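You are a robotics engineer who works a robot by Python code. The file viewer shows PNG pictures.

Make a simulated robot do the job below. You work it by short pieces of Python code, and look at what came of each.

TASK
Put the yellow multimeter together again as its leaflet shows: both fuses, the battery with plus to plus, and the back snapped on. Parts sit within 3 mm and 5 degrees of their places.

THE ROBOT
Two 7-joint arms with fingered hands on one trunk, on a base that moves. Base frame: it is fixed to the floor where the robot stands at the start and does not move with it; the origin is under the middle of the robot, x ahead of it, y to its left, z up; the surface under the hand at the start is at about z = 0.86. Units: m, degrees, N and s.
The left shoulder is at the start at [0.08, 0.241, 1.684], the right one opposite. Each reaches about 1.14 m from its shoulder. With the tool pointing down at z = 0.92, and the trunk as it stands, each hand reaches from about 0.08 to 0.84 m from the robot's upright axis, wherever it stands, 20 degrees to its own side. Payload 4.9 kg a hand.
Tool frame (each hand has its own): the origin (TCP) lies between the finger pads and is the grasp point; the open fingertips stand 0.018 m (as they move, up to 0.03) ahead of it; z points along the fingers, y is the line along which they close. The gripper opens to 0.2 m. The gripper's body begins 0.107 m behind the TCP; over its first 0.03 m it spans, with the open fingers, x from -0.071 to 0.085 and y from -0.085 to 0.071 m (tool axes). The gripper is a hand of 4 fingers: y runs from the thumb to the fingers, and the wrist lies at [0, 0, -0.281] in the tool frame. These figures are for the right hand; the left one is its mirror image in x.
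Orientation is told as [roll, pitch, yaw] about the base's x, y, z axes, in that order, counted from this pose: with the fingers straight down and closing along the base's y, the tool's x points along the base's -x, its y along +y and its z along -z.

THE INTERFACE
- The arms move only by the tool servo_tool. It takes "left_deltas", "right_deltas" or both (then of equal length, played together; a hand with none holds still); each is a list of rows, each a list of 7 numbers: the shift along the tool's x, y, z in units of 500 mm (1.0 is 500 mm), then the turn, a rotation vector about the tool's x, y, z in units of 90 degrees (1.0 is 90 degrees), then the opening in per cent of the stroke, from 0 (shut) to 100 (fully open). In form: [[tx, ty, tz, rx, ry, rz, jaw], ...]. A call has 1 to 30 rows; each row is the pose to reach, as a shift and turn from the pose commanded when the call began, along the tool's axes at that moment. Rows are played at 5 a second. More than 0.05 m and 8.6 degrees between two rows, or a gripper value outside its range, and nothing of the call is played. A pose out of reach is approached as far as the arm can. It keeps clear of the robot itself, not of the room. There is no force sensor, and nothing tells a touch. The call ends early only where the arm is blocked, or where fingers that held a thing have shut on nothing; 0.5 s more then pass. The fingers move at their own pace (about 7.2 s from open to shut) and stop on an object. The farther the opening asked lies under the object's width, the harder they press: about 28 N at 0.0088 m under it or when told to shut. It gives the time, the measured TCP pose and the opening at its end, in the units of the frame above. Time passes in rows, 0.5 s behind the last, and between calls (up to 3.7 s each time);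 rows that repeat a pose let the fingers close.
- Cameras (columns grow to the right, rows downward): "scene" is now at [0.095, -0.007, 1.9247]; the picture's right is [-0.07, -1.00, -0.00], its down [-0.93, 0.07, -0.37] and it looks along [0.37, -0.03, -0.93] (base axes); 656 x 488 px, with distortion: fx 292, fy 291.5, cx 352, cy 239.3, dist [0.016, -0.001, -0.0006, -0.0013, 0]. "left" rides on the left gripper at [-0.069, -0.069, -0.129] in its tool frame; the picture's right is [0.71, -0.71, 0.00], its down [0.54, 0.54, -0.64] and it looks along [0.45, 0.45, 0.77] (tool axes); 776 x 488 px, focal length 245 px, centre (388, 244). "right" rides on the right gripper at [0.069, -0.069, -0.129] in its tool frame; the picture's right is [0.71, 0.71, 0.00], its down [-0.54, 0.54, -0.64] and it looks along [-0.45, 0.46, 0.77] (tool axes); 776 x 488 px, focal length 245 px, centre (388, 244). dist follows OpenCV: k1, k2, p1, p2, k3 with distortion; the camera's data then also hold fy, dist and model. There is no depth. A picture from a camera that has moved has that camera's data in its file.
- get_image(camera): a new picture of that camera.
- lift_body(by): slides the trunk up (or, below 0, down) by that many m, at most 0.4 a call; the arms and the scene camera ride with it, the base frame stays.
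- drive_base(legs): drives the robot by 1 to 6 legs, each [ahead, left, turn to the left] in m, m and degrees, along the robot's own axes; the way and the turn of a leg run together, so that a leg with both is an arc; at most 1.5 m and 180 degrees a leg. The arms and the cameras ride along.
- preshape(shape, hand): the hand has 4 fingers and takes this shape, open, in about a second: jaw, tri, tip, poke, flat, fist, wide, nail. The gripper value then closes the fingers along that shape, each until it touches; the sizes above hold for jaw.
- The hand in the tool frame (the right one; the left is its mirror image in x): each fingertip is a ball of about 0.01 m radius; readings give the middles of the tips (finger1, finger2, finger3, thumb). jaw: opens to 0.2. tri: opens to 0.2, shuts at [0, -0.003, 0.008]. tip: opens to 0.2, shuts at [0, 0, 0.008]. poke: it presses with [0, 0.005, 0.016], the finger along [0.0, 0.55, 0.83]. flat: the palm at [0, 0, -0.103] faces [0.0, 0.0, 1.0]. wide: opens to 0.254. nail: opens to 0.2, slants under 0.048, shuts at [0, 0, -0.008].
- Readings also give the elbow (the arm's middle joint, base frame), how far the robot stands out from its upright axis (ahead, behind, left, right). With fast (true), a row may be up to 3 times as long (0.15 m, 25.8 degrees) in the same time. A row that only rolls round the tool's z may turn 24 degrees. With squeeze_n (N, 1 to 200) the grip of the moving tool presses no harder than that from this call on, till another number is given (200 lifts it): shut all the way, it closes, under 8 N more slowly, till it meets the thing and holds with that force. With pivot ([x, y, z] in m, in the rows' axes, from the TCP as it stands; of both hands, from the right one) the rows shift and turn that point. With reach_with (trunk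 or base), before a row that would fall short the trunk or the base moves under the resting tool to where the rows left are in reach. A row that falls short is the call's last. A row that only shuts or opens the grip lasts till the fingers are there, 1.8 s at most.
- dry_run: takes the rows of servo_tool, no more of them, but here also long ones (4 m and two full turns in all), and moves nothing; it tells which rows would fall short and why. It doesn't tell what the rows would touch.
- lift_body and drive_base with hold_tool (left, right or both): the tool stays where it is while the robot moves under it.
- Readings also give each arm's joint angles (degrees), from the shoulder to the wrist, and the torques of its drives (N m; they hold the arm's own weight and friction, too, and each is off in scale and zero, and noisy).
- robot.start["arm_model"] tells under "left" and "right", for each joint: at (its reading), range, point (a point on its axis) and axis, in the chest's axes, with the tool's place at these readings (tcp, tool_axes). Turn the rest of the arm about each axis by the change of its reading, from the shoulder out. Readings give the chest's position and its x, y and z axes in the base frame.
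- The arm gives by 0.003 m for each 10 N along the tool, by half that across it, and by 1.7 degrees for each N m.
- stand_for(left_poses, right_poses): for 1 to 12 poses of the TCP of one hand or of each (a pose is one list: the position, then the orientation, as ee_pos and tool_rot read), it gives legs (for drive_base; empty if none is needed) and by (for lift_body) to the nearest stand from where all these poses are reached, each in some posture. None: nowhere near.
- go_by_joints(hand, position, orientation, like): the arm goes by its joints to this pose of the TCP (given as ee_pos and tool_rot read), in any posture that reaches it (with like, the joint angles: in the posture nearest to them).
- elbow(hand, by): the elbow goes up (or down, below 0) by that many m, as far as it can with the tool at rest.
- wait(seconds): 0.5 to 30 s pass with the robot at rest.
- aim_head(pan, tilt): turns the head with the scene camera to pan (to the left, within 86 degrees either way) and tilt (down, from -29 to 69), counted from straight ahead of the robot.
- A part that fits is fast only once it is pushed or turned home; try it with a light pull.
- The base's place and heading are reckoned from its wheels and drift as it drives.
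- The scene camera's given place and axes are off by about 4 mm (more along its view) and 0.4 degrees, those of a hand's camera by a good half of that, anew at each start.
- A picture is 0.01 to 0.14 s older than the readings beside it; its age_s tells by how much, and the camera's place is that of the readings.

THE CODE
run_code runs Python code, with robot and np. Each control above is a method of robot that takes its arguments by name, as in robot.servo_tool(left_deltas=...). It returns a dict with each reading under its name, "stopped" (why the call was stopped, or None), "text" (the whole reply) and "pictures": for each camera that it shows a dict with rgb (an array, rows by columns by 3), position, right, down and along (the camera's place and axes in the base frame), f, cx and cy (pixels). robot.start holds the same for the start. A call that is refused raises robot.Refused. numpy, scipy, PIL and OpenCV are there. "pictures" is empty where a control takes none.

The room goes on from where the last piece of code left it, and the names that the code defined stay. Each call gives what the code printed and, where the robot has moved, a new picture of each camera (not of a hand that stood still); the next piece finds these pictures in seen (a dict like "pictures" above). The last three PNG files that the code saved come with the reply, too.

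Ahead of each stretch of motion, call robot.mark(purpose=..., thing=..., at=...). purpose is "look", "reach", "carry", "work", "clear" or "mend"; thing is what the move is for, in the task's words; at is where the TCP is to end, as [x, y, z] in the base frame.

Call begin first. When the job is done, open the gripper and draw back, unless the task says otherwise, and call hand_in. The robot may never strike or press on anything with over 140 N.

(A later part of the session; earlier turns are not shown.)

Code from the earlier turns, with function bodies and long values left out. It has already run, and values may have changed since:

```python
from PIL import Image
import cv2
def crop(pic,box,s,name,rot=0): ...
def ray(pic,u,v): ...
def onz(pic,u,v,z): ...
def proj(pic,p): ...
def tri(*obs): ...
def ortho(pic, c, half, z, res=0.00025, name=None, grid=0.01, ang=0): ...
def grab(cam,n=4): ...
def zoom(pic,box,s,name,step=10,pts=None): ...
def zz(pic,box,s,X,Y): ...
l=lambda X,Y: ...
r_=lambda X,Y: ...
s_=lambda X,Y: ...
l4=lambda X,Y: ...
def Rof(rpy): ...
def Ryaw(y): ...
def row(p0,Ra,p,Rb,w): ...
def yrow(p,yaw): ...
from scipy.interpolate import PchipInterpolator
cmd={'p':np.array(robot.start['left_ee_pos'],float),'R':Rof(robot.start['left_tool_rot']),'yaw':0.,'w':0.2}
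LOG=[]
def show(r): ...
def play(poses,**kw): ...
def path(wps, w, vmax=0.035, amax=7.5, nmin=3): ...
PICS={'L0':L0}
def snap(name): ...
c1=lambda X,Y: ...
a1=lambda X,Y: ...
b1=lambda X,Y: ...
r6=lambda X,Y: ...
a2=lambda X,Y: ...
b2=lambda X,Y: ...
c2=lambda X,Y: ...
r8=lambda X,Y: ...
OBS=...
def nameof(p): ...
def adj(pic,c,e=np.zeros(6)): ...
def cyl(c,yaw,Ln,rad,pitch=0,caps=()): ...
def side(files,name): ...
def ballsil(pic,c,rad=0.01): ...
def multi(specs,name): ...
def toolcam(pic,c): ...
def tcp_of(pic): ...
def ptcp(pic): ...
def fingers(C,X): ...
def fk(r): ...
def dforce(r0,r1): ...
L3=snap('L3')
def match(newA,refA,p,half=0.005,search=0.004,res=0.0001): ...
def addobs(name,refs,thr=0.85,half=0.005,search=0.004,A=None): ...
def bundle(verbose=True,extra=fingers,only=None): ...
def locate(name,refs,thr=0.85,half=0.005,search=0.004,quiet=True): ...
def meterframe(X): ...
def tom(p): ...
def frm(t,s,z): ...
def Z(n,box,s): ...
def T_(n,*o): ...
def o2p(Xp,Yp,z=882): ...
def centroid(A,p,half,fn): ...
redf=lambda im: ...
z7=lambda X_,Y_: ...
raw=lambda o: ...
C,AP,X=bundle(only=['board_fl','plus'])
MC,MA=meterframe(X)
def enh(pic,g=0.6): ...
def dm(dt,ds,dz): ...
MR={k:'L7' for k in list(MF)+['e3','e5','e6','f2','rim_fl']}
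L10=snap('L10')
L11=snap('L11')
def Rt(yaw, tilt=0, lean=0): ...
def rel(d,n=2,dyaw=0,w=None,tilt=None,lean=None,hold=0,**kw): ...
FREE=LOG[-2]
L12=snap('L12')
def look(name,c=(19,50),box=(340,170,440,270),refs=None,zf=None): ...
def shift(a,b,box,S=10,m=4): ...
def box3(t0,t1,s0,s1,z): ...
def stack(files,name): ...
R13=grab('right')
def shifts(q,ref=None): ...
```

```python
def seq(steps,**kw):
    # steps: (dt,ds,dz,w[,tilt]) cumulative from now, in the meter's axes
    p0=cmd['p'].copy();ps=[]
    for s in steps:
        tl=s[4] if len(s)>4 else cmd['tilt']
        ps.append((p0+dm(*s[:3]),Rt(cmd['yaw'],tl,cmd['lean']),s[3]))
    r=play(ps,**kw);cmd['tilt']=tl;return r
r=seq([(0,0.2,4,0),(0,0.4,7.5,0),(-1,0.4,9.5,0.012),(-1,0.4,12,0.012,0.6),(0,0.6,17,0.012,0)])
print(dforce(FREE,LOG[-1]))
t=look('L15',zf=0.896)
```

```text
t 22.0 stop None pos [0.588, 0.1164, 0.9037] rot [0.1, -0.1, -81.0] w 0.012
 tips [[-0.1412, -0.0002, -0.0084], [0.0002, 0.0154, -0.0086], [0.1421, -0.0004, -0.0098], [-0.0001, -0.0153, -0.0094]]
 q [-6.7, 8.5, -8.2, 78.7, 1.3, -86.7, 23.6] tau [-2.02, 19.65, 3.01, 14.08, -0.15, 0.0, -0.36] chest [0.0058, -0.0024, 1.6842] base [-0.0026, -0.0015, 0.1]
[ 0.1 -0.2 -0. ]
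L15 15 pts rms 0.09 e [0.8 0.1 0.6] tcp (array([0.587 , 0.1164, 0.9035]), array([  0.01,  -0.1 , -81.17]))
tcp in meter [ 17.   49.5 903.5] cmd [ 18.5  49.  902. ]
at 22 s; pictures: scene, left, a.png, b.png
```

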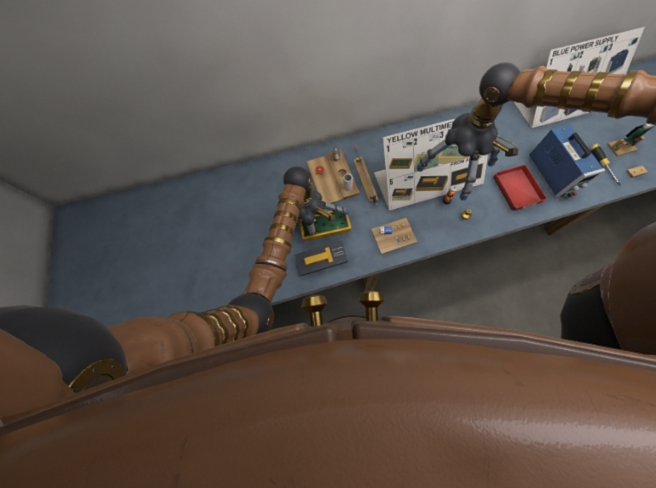

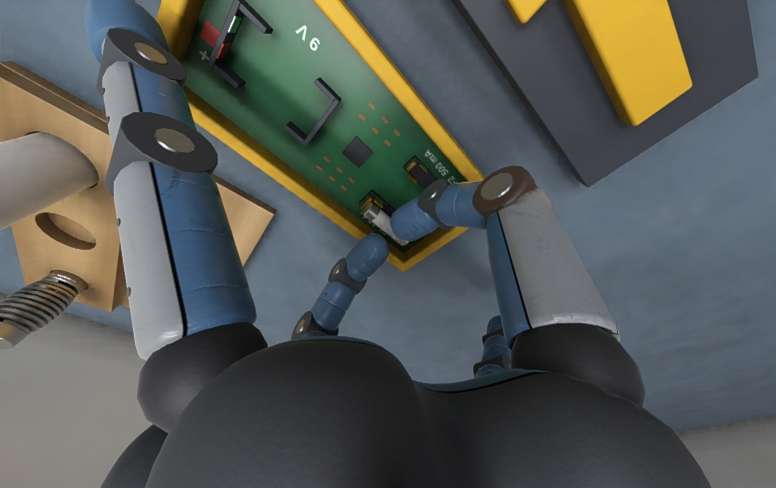

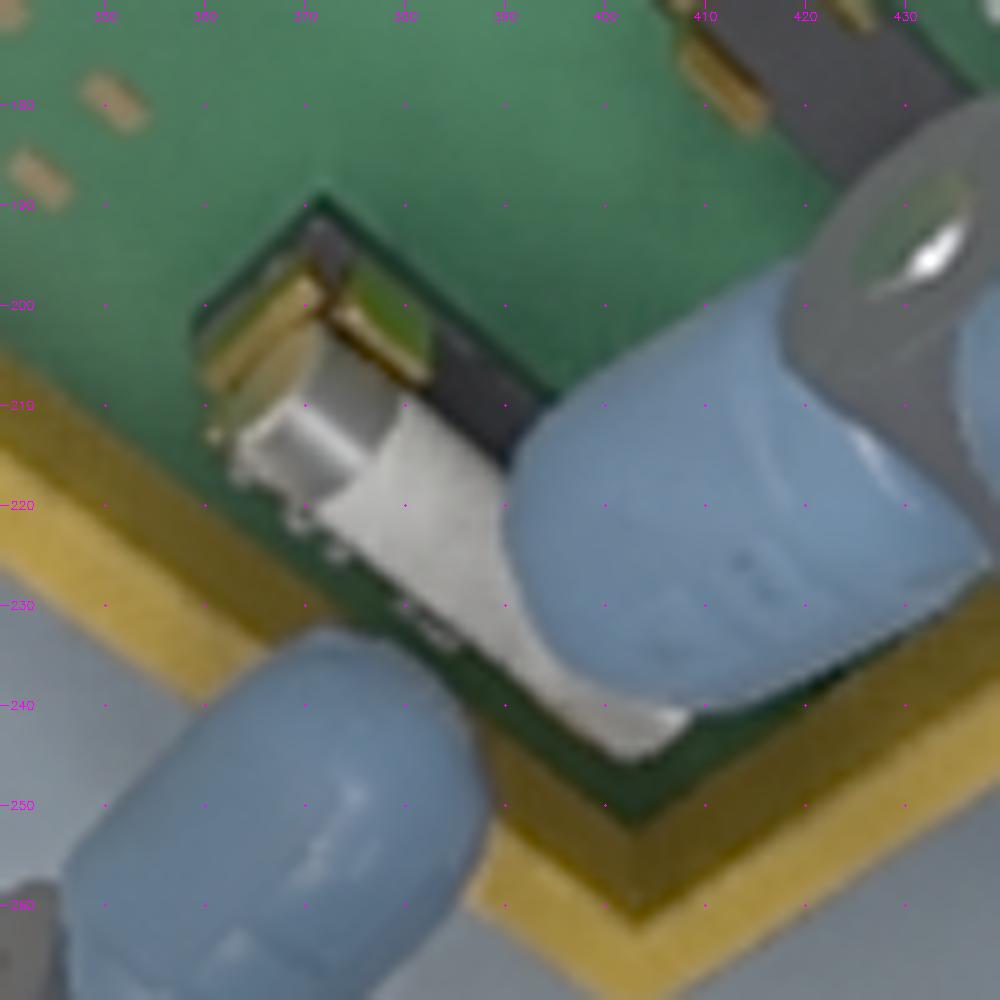

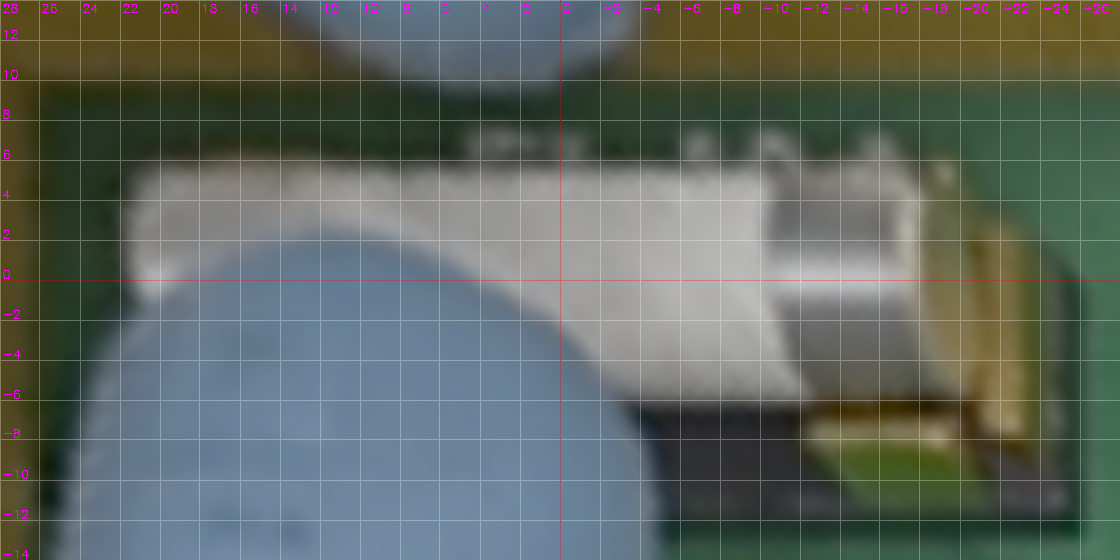

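```python
FREE=LOG[-1]
r=seq([(0,0,0,0),(0.2,0.2,-3,0,0.5),(0.2,0.2,-6,0,1.0),(0.2,0.2,-8.5,0,1.2),(0.2,0.2,-11,0,1.2),(0.2,0.2,-13.5,0,1.2),(0.2,0.2,-16,0,1.2)],squeeze_n=200)
print(dforce(FREE,LOG[-1]))
t=look('L16',zf=0.890)
```

```text
t 24.2 stop None pos [0.5895, 0.1172, 0.8958] rot [0.3, -1.4, -81.1] w 0.0001
 tips [[-0.1286, 0.0005, -0.0003], [-0.0005, 0.0072, -0.0095], [0.1157, 0.0, 0.0056], [0.0004, -0.0069, -0.0101]]
 q [-6.4, 8.8, -7.8, 77.0, 2.5, -84.9, 22.7] tau [-1.7, 11.28, 3.11, 6.09, -0.37, 1.24, -0.38] chest [0.0021, -0.0028, 1.6841] base [-0.0027, -0.0015, 0.1]
[-4.8  0.8 23.4]
L16 15 pts rms 0.09 e [ 0.1 -0.7 -0.3] tcp (array([0.5883, 0.1164, 0.8962]), array([  0.16,  -1.42, -81.15]))
tcp in meter [ 18.2  49.3 896.2] cmd [ 18.7  49.2 886. ]
at 24 s; pictures: scene, left, a.png, b.png
```

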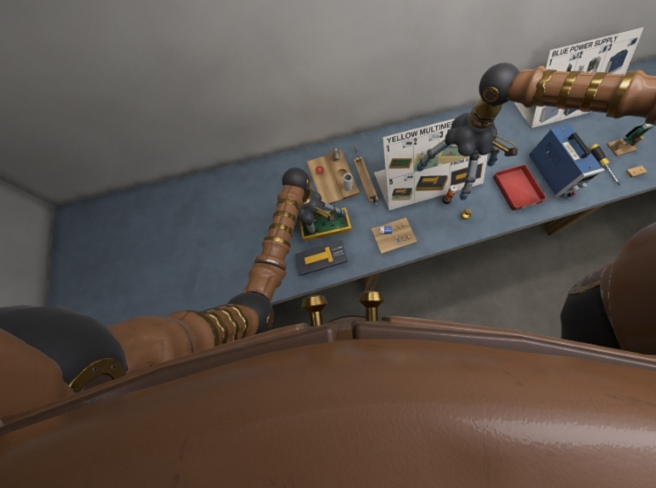

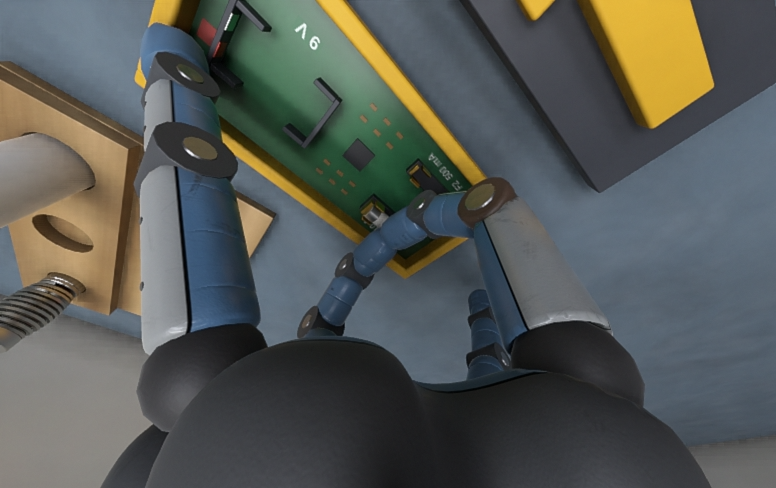

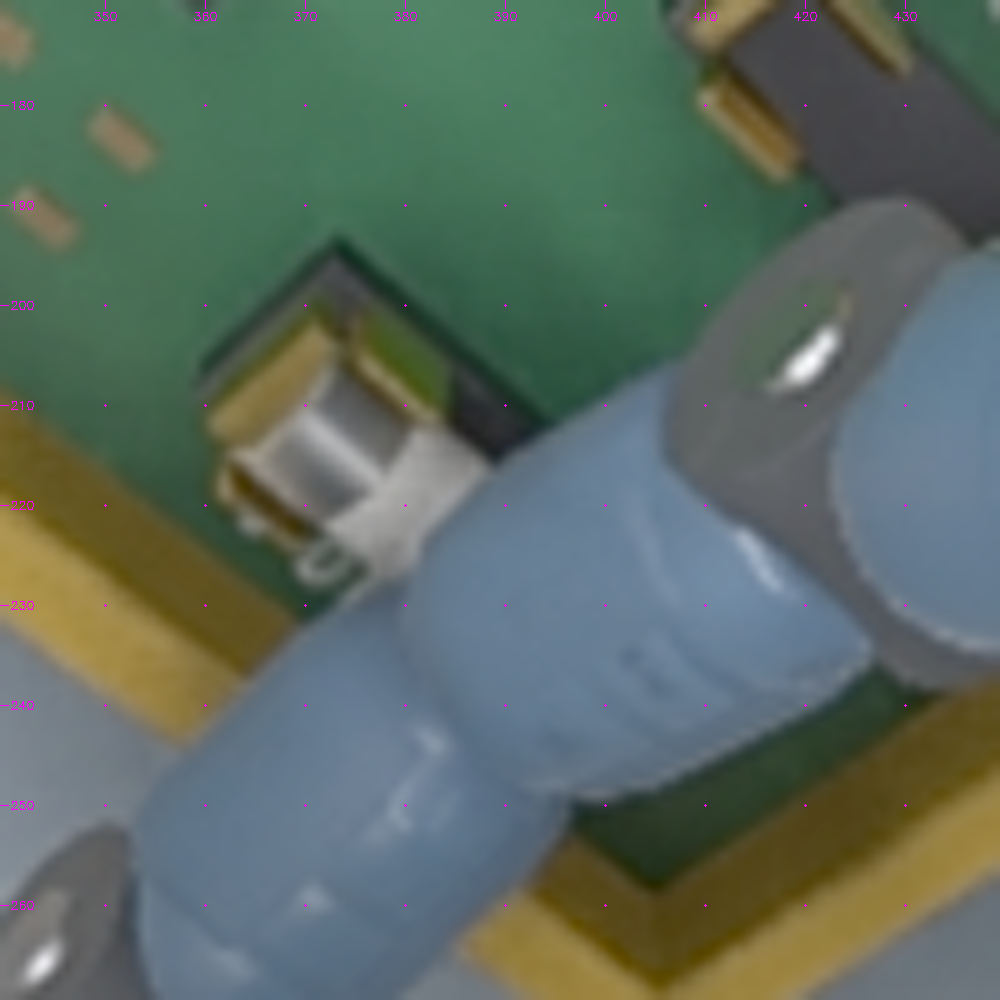

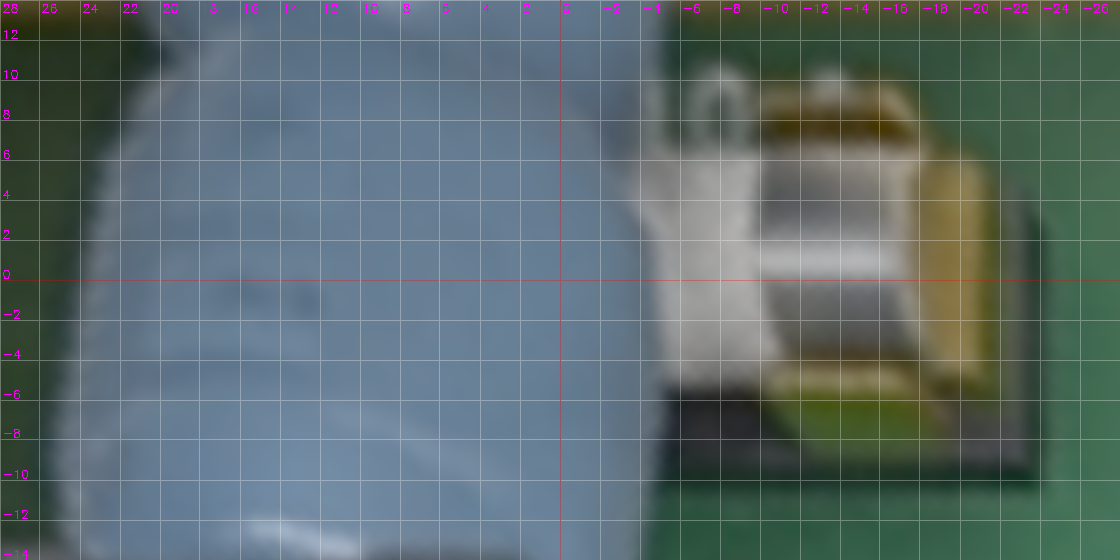

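```python
r=seq([(0,0,-0.5,0,2.7),(-0.2,0,-1.5,0,4.2),(-0.4,0,-3,0,5)])
print(dforce(FREE,LOG[-1]))
t=look('L17',zf=0.890)
for n in('L15','L17'):print(match(AP[n],AP['L16'],frm(20,40,890),0.003,0.004)[1:])
```

```text
t 25.1 stop None pos [0.5897, 0.1163, 0.8941] rot [0.4, -4.7, -81.0] w 0.0002
 tips [[-0.1286, 0.0005, -0.0003], [0.0006, 0.0058, -0.0125], [0.1157, 0.0, 0.0056], [-0.0007, -0.0057, -0.0122]]
 q [-5.4, 8.0, -6.8, 77.6, 5.3, -83.3, 20.6] tau [-2.02, 8.57, 2.73, 3.9, -0.4, 0.7, -0.31] chest [0.002, -0.0026, 1.6841] base [-0.0026, -0.0015, 0.1]
[-3.4  1.6 27. ]
L17 15 pts rms 0.08 e [-0.5  1.7 -0.3] tcp (array([0.5889, 0.1163, 0.8943]), array([  0.52,  -4.61, -81.22]))
tcp in meter [ 18.8  49.1 894.3] cmd [ 18.3  49.2 883. ]
(0.985672116279602, array([1.9, 2.3]))
(0.9851993322372437, array([ 0.1, -0.4]))
at 25 s; pictures: scene, left, a.png, b.png
```

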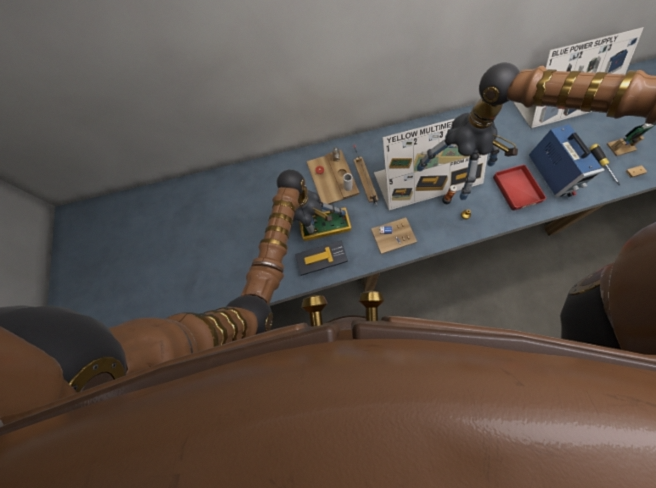

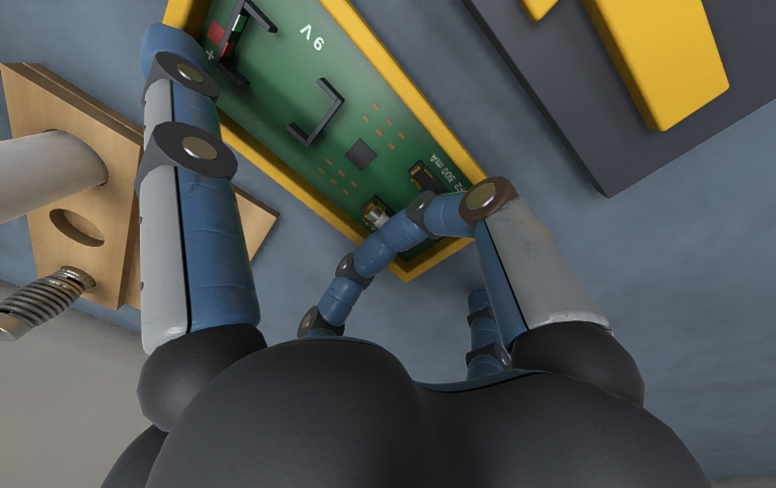

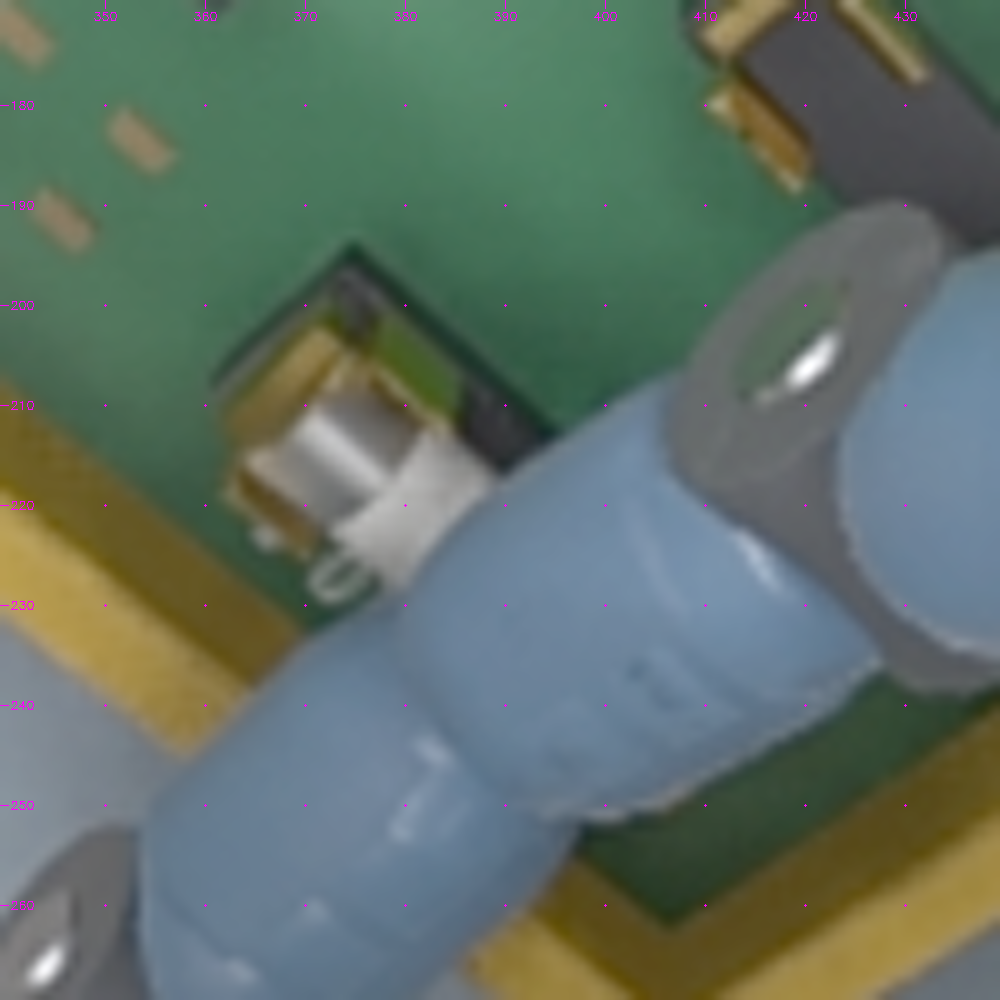

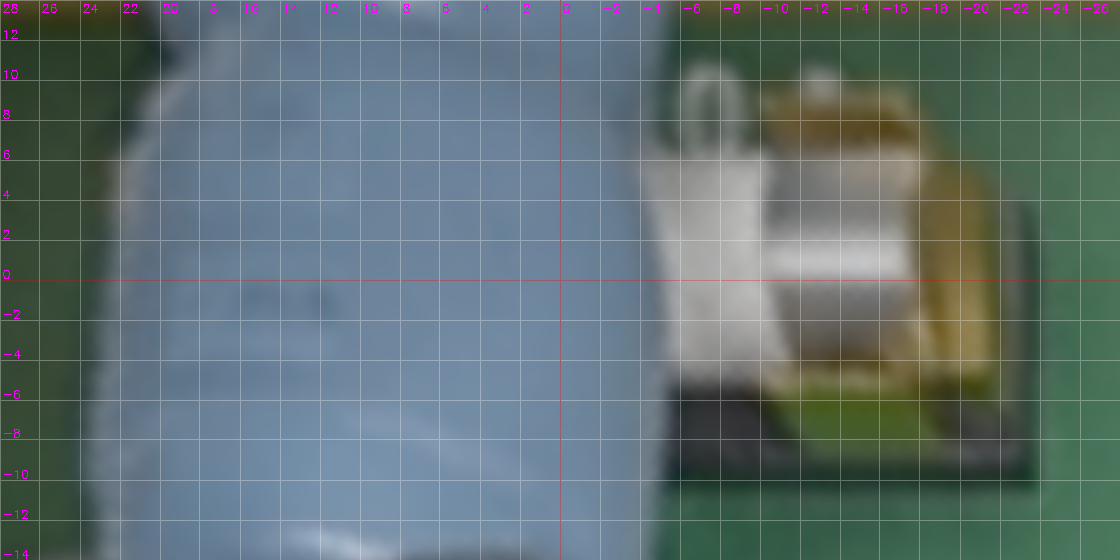

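```python
ortho(AP['L6'],(0.49,-0.222),(0.03,0.03),0.871,0.0001,'/tmp/o0.bmp',grid=0.005)
ortho(AP['L2'],(0.49,-0.222),(0.03,0.03),0.871,0.0001,'/tmp/o1.bmp',grid=0.005)
side(['/tmp/o0.bmp','/tmp/o1.bmp'],'a.png')
R17=grab('right');AR=adj(R17,C[1])
print([match(AR,AP['R0'],X[k],0.008,0.006)[1:] for k in('plus','board_fl','board_nr')])
ortho(AR,(0.49,-0.222),(0.03,0.03),0.871,0.0001,'/tmp/o0.bmp',grid=0.005)
ortho(AP['R0'],(0.49,-0.222),(0.03,0.03),0.871,0.0001,'/tmp/o1.bmp',grid=0.005)
side(['/tmp/o0.bmp','/tmp/o1.bmp'],'b.png')
```

```text
[(0.935738205909729, array([0.8, 0.4])), (0.9922622442245483, array([1. , 0.5])), (0.9861475229263306, array([0.6, 0.4]))]
at 25 s; pictures: a.png, b.png
```

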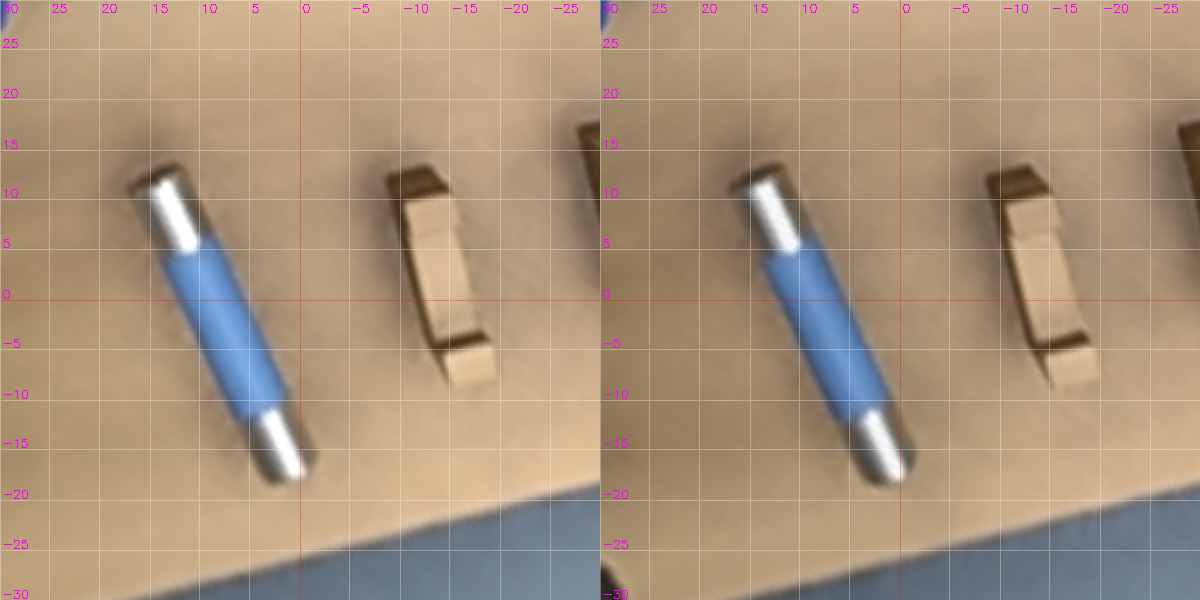

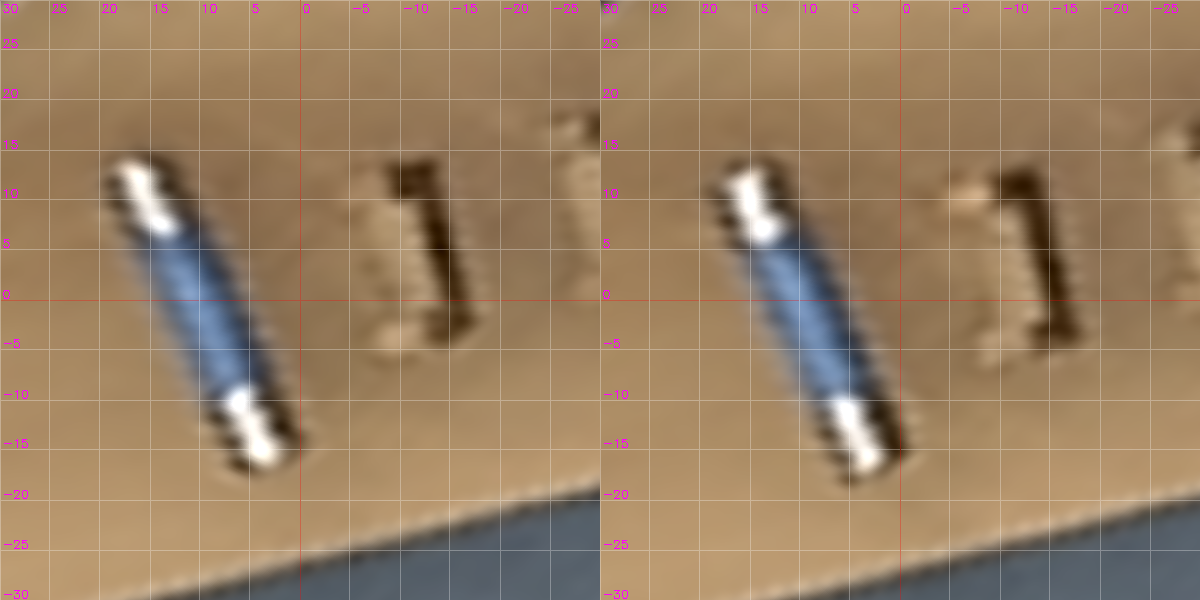

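```python
print('rod tip',tri((AP['R0'],455.3,214.3),(AP['S0'],376.2,204.3)))
def path(wps,w,vmax=0.035,amax=7.5,nmin=3,tilt=0,lean=0):
    Xp=np.array([[*cmd['p'],cmd['yaw']]]+[[*p,y] for p,y in wps],float)
    cost=lambda D:np.maximum(np.linalg.norm(D[:,:3],axis=1)/vmax,np.abs(D[:,3])/amax)
    s=np.r_[0,np.cumsum(cost(np.diff(Xp,axis=0)))]
    f=PchipInterpolator(s,Xp); D=f(np.linspace(0,s[-1],400)); s2=np.r_[0,np.cumsum(cost(np.diff(D,axis=0)))]
    n=max(nmin,int(np.ceil(s2[-1]+2)))
    v=np.minimum(1,np.minimum(np.arange(n)+.8,n-np.arange(n)-.4)/2.5); u=np.cumsum(v)/v.sum()
    Q=np.stack([np.interp(u*s2[-1],s2,D[:,k]) for k in range(4)],-1)
    t0,l0=cmd['tilt'],cmd['lean']
    return [(q[:3],Rt(q[3],t0+(tilt-t0)*f_,l0+(lean-l0)*f_),w[min(i,len(w)-1)] if isinstance(w,list) else w) for i,(q,f_) in enumerate(zip(Q,u))]
def go(wps,w,tilt=0,lean=0,vmax=0.035,amax=7.5,**kw):
    r=play(path(wps,w,vmax,amax,tilt=tilt,lean=lean),**kw);cmd.update(yaw=wps[-1][1],tilt=tilt,lean=lean);return r
SF=np.array([0.4877,-0.2142,0.871]);nS=np.array([np.sin(np.radians(26)),-np.cos(np.radians(26)),0]);aS=np.array([np.cos(np.radians(26)),np.sin(np.radians(26)),0])
robot.mark(purpose='reach',thing='small fuse',at=[0.485,-0.209,0.871])
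r=go([(frm(18.3,49.2,900),cmd['yaw']),(frm(-5,5,935),-90)],[0,0,0.013])
t=look('L18',zf=0.8902,box=(340,170,460,280))
```

```text
rod tip (array([ 0.6419, -0.145 ,  0.8836]), [3.4, 3.4])
t 26.6 stop None pos [0.5717, 0.0691, 0.9359] rot [0.1, -0.1, -89.9] w 0.0126
 tips [[-0.1466, -0.0003, -0.0144], [0.0006, 0.0167, -0.0081], [0.1455, 0.0005, -0.0135], [0.0001, -0.0155, -0.0081]]
 q [-9.6, 7.8, -10.9, 84.2, 1.5, -91.4, 20.5] tau [-1.2, 18.4, 3.52, 14.65, -0.02, -0.08, -0.36] chest [0.0078, -0.0023, 1.6848] base [-0.0026, -0.0015, 0.1]
L18 12 pts rms 0.07 e [-0.4 -0.1 -0. ] tcp (array([0.5715, 0.0703, 0.9358]), array([  0.19,   0.02, -89.9 ]))
tcp in meter [ -5.6   6.3 935.8] cmd [ -5.   5. 935.]
at 27 s; pictures: scene, left, a.png, b.png
```

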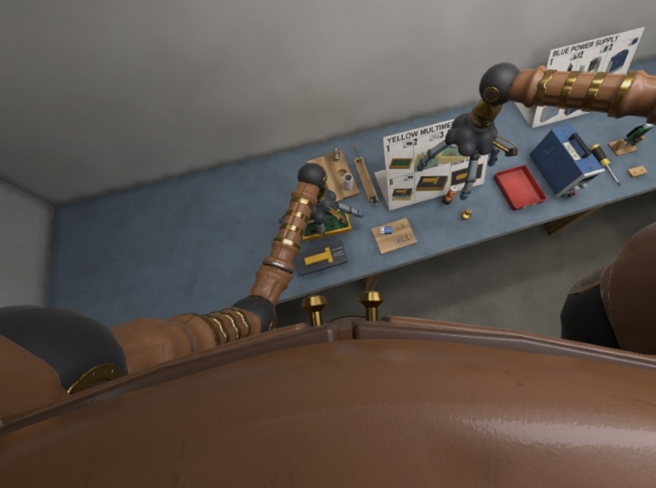

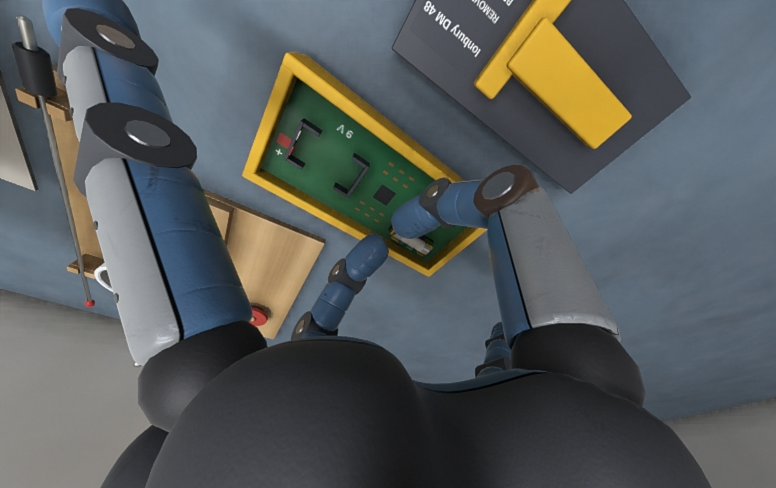

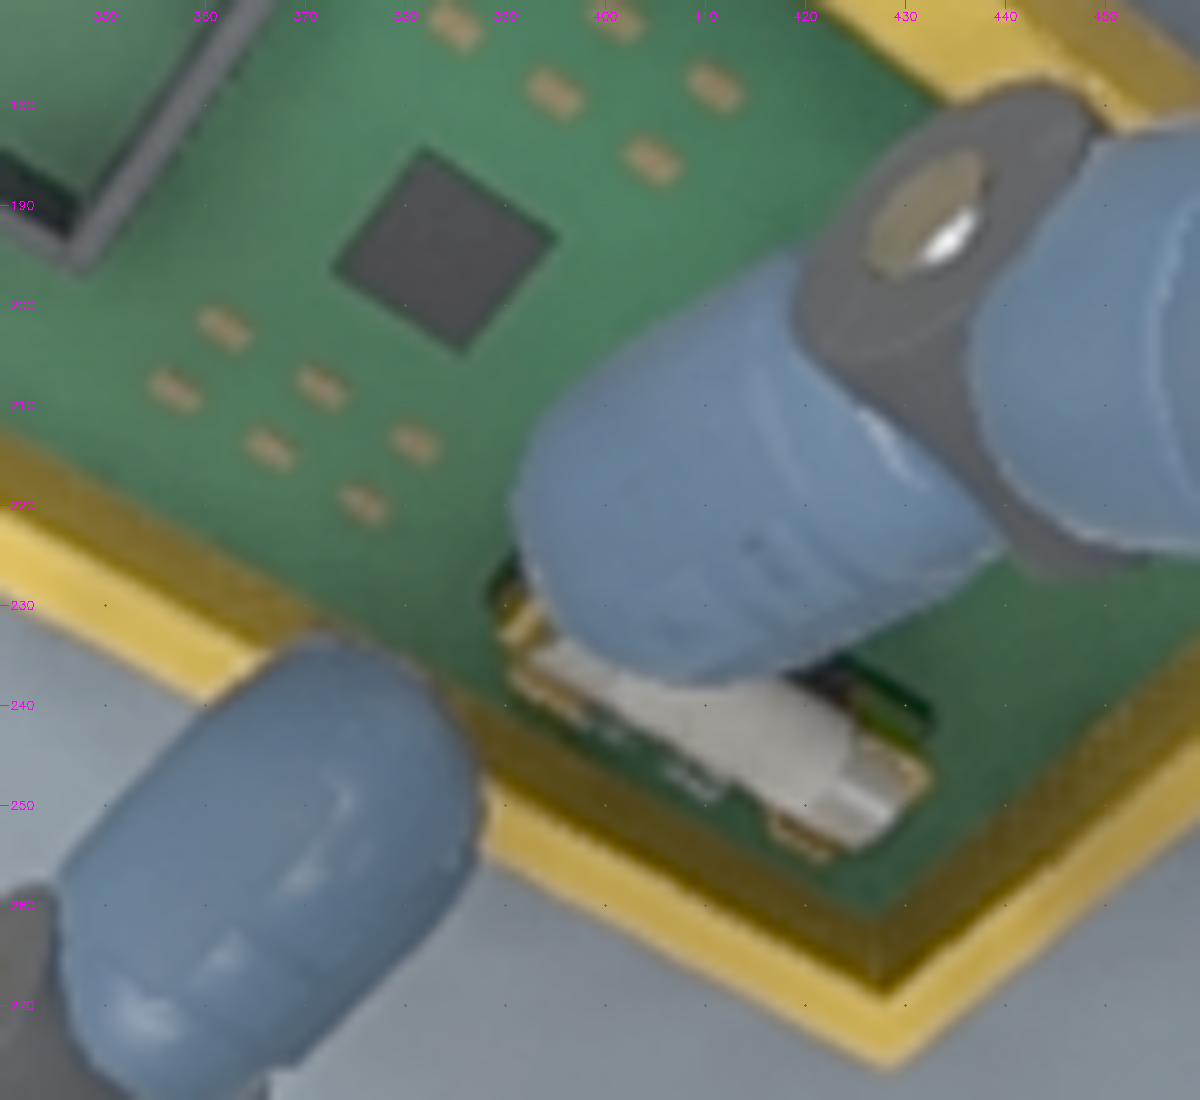

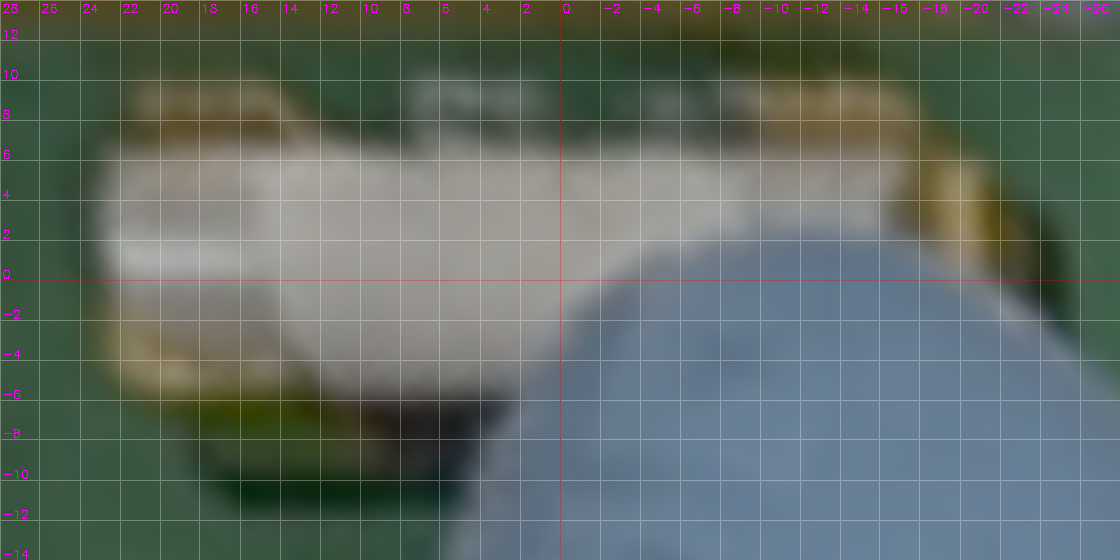

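```python
print('rod tip',tri((AP['R0'],455.3,214.3),(AP['L18'],24,17)))
Hs=SF-0.004*nS+[0.0005,0,0.027];print(Hs,Hs+0.147*aS)
r=go([((0.505,-0.15,0.93),-140),(Hs,-154)],0.013)
L19=snap('L19');t=locate('L19',dict(plus='L2',minus='L2',bw_near='L2',board_fl='L2',board_nr='L2'),quiet=False)
zoom(enh(L19,0.8),(320,150,460,290),8,'a.png')
```

```text
rod tip (array([ 0.6389, -0.1471,  0.884 ]), [0.3, 0.3])
[ 0.4864 -0.2106  0.898 ] [ 0.6186 -0.1462  0.898 ]
t 29.3 stop None pos [0.4861, -0.2107, 0.8991] rot [-0.1, 0.3, -153.9] w 0.0126
 tips [[-0.1471, -0.0003, -0.0127], [0.0006, 0.0167, -0.0081], [0.1457, 0.0003, -0.0132], [0.0001, -0.0155, -0.0081]]
 q [-30.6, 22.5, -28.3, 61.1, 10.2, -81.0, -8.4] tau [-1.41, 24.99, 5.26, 14.18, -0.08, 0.11, -0.41] chest [0.0061, -0.0047, 1.684] base [-0.0026, -0.0015, 0.1]
plus 0.97 [ 1.  -0.4]
minus 0.96 [ 0.8 -0.4]
bw_near 0.88 [-0.4 -0.3]
board_fl 0.29 [3.6 0.7]
board_nr 0.95 [0.8 0.1]
L19 4 pts rms 0.41 e [-0.6  0.1  0.3] tcp (array([ 0.4834, -0.2088,  0.8998]), array([  -0.16,    0.31, -153.88]))
at 29 s; pictures: scene, left, a.png
```

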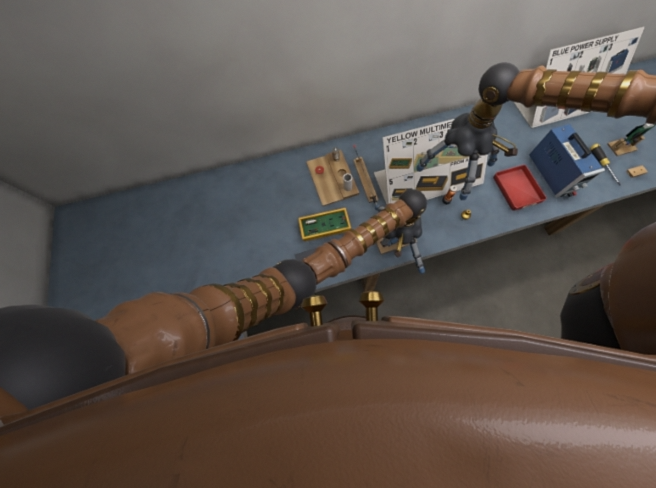

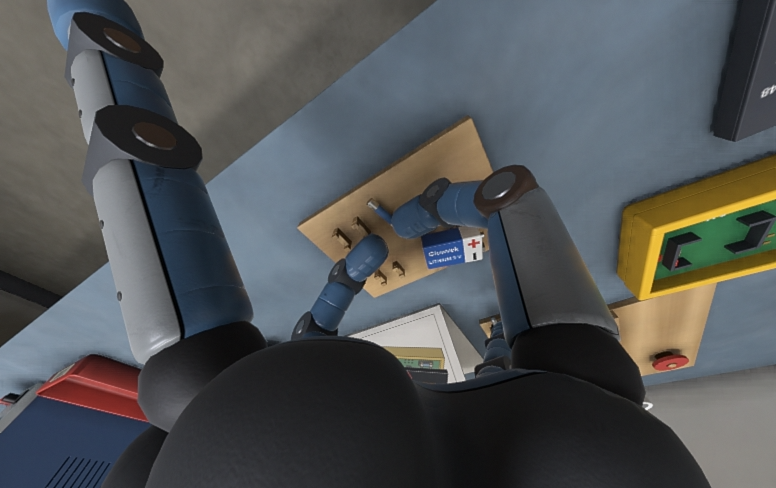

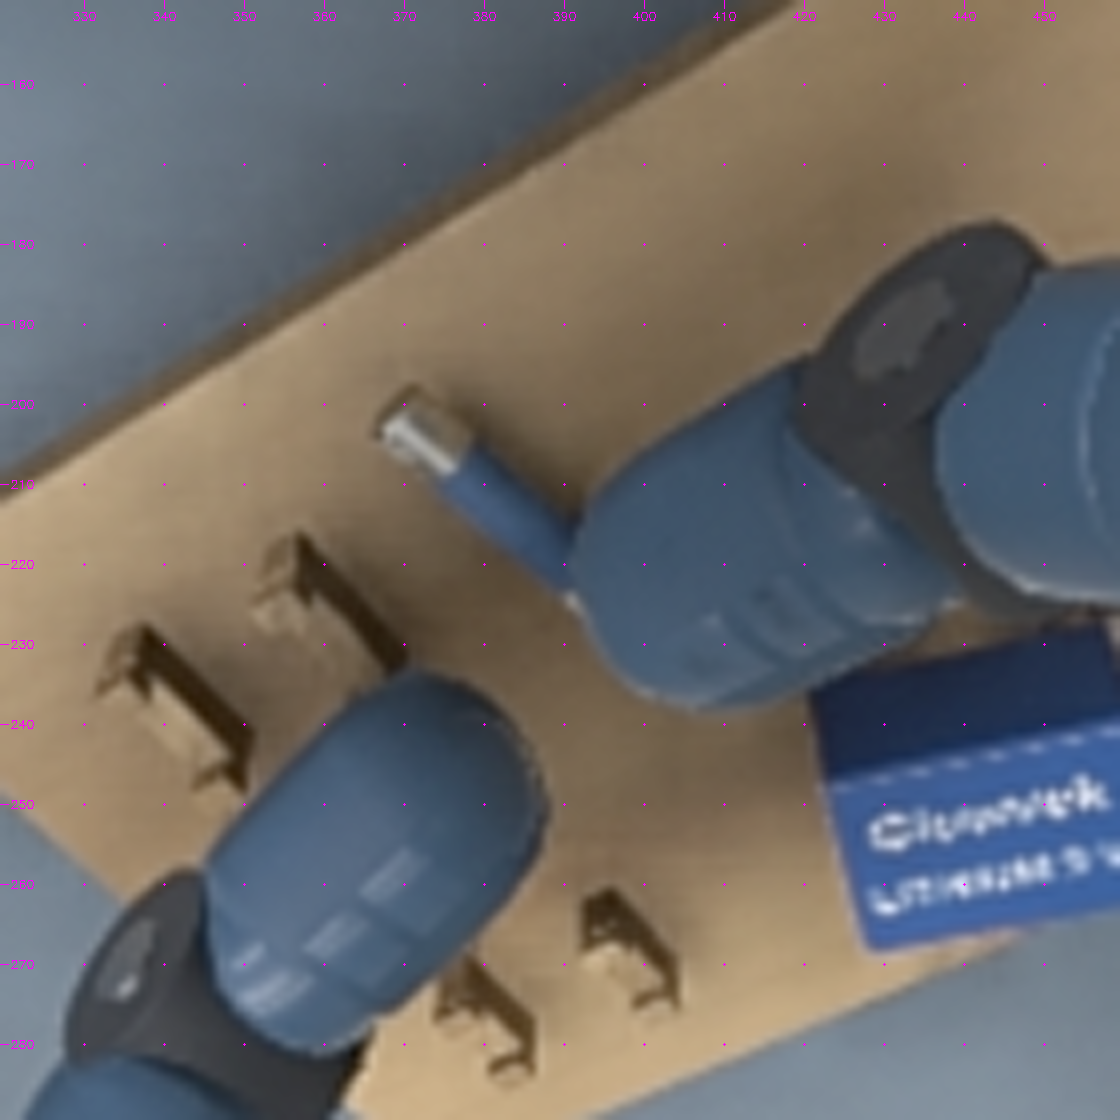

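```python
D=np.array([tcp_of(p)[1].T@(p['position']-p['read']['left_ee_pos']) for n,p in PICS.items() if n[0]=='L'])
print(D.mean(0),D.std(0))
OBS['plus'].append((L19,*match(AP['L19'],AP['L2'],X['plus'])[0]));OBS['minus'].append((L19,*match(AP['L19'],AP['L2'],X['minus'])[0]))
OBS['board_nr'].append((L19,*match(AP['L19'],AP['L2'],X['board_nr'])[0]))
addobs('L18',{k:'L7' for k in('d1','d2','d3','d4','d5','d6','e1','e2','e4','9v','rim_fl')},0.85,0.004,0.003)
zoom(L19,(606,140,776,310),6,'a.png')
L18=PICS['L18']
zoom(L18,(230,35,380,200),6,'b.png')
zoom(L3,(445,20,605,165),7,'c.png')
```

```text
[-0.0692 -0.0698 -0.1293] [0.001  0.001  0.0007]
d1 [376.  219.9] 0.94 [0.4 0.1] 
d2 [366.6 214.4] 0.96 [0.5 0. ] 
d3 [357.1 208.7] 0.96 [0.5 0. ] 
d4 [381.1 213.9] 0.96 [0.4 0.1] 
d5 [371.6 208.3] 0.96 [0.5 0.1] 
d6 [362.  202.3] 0.96 [0.4 0. ] 
e1 [404.7 185.7] 0.96 [0.5 0. ] 
e2 [395.  178.9] 0.92 [0.5 0. ] 
e4 [411.  178.4] 0.96 [0.5 0. ] 
9v [344.8 130.9] 0.93 [ 0.6 -0.1] 
rim_fl [429.7 278.5] 0.71 [0.9 3. ] skip
at 29 s; pictures: a.png, b.png, c.png
```

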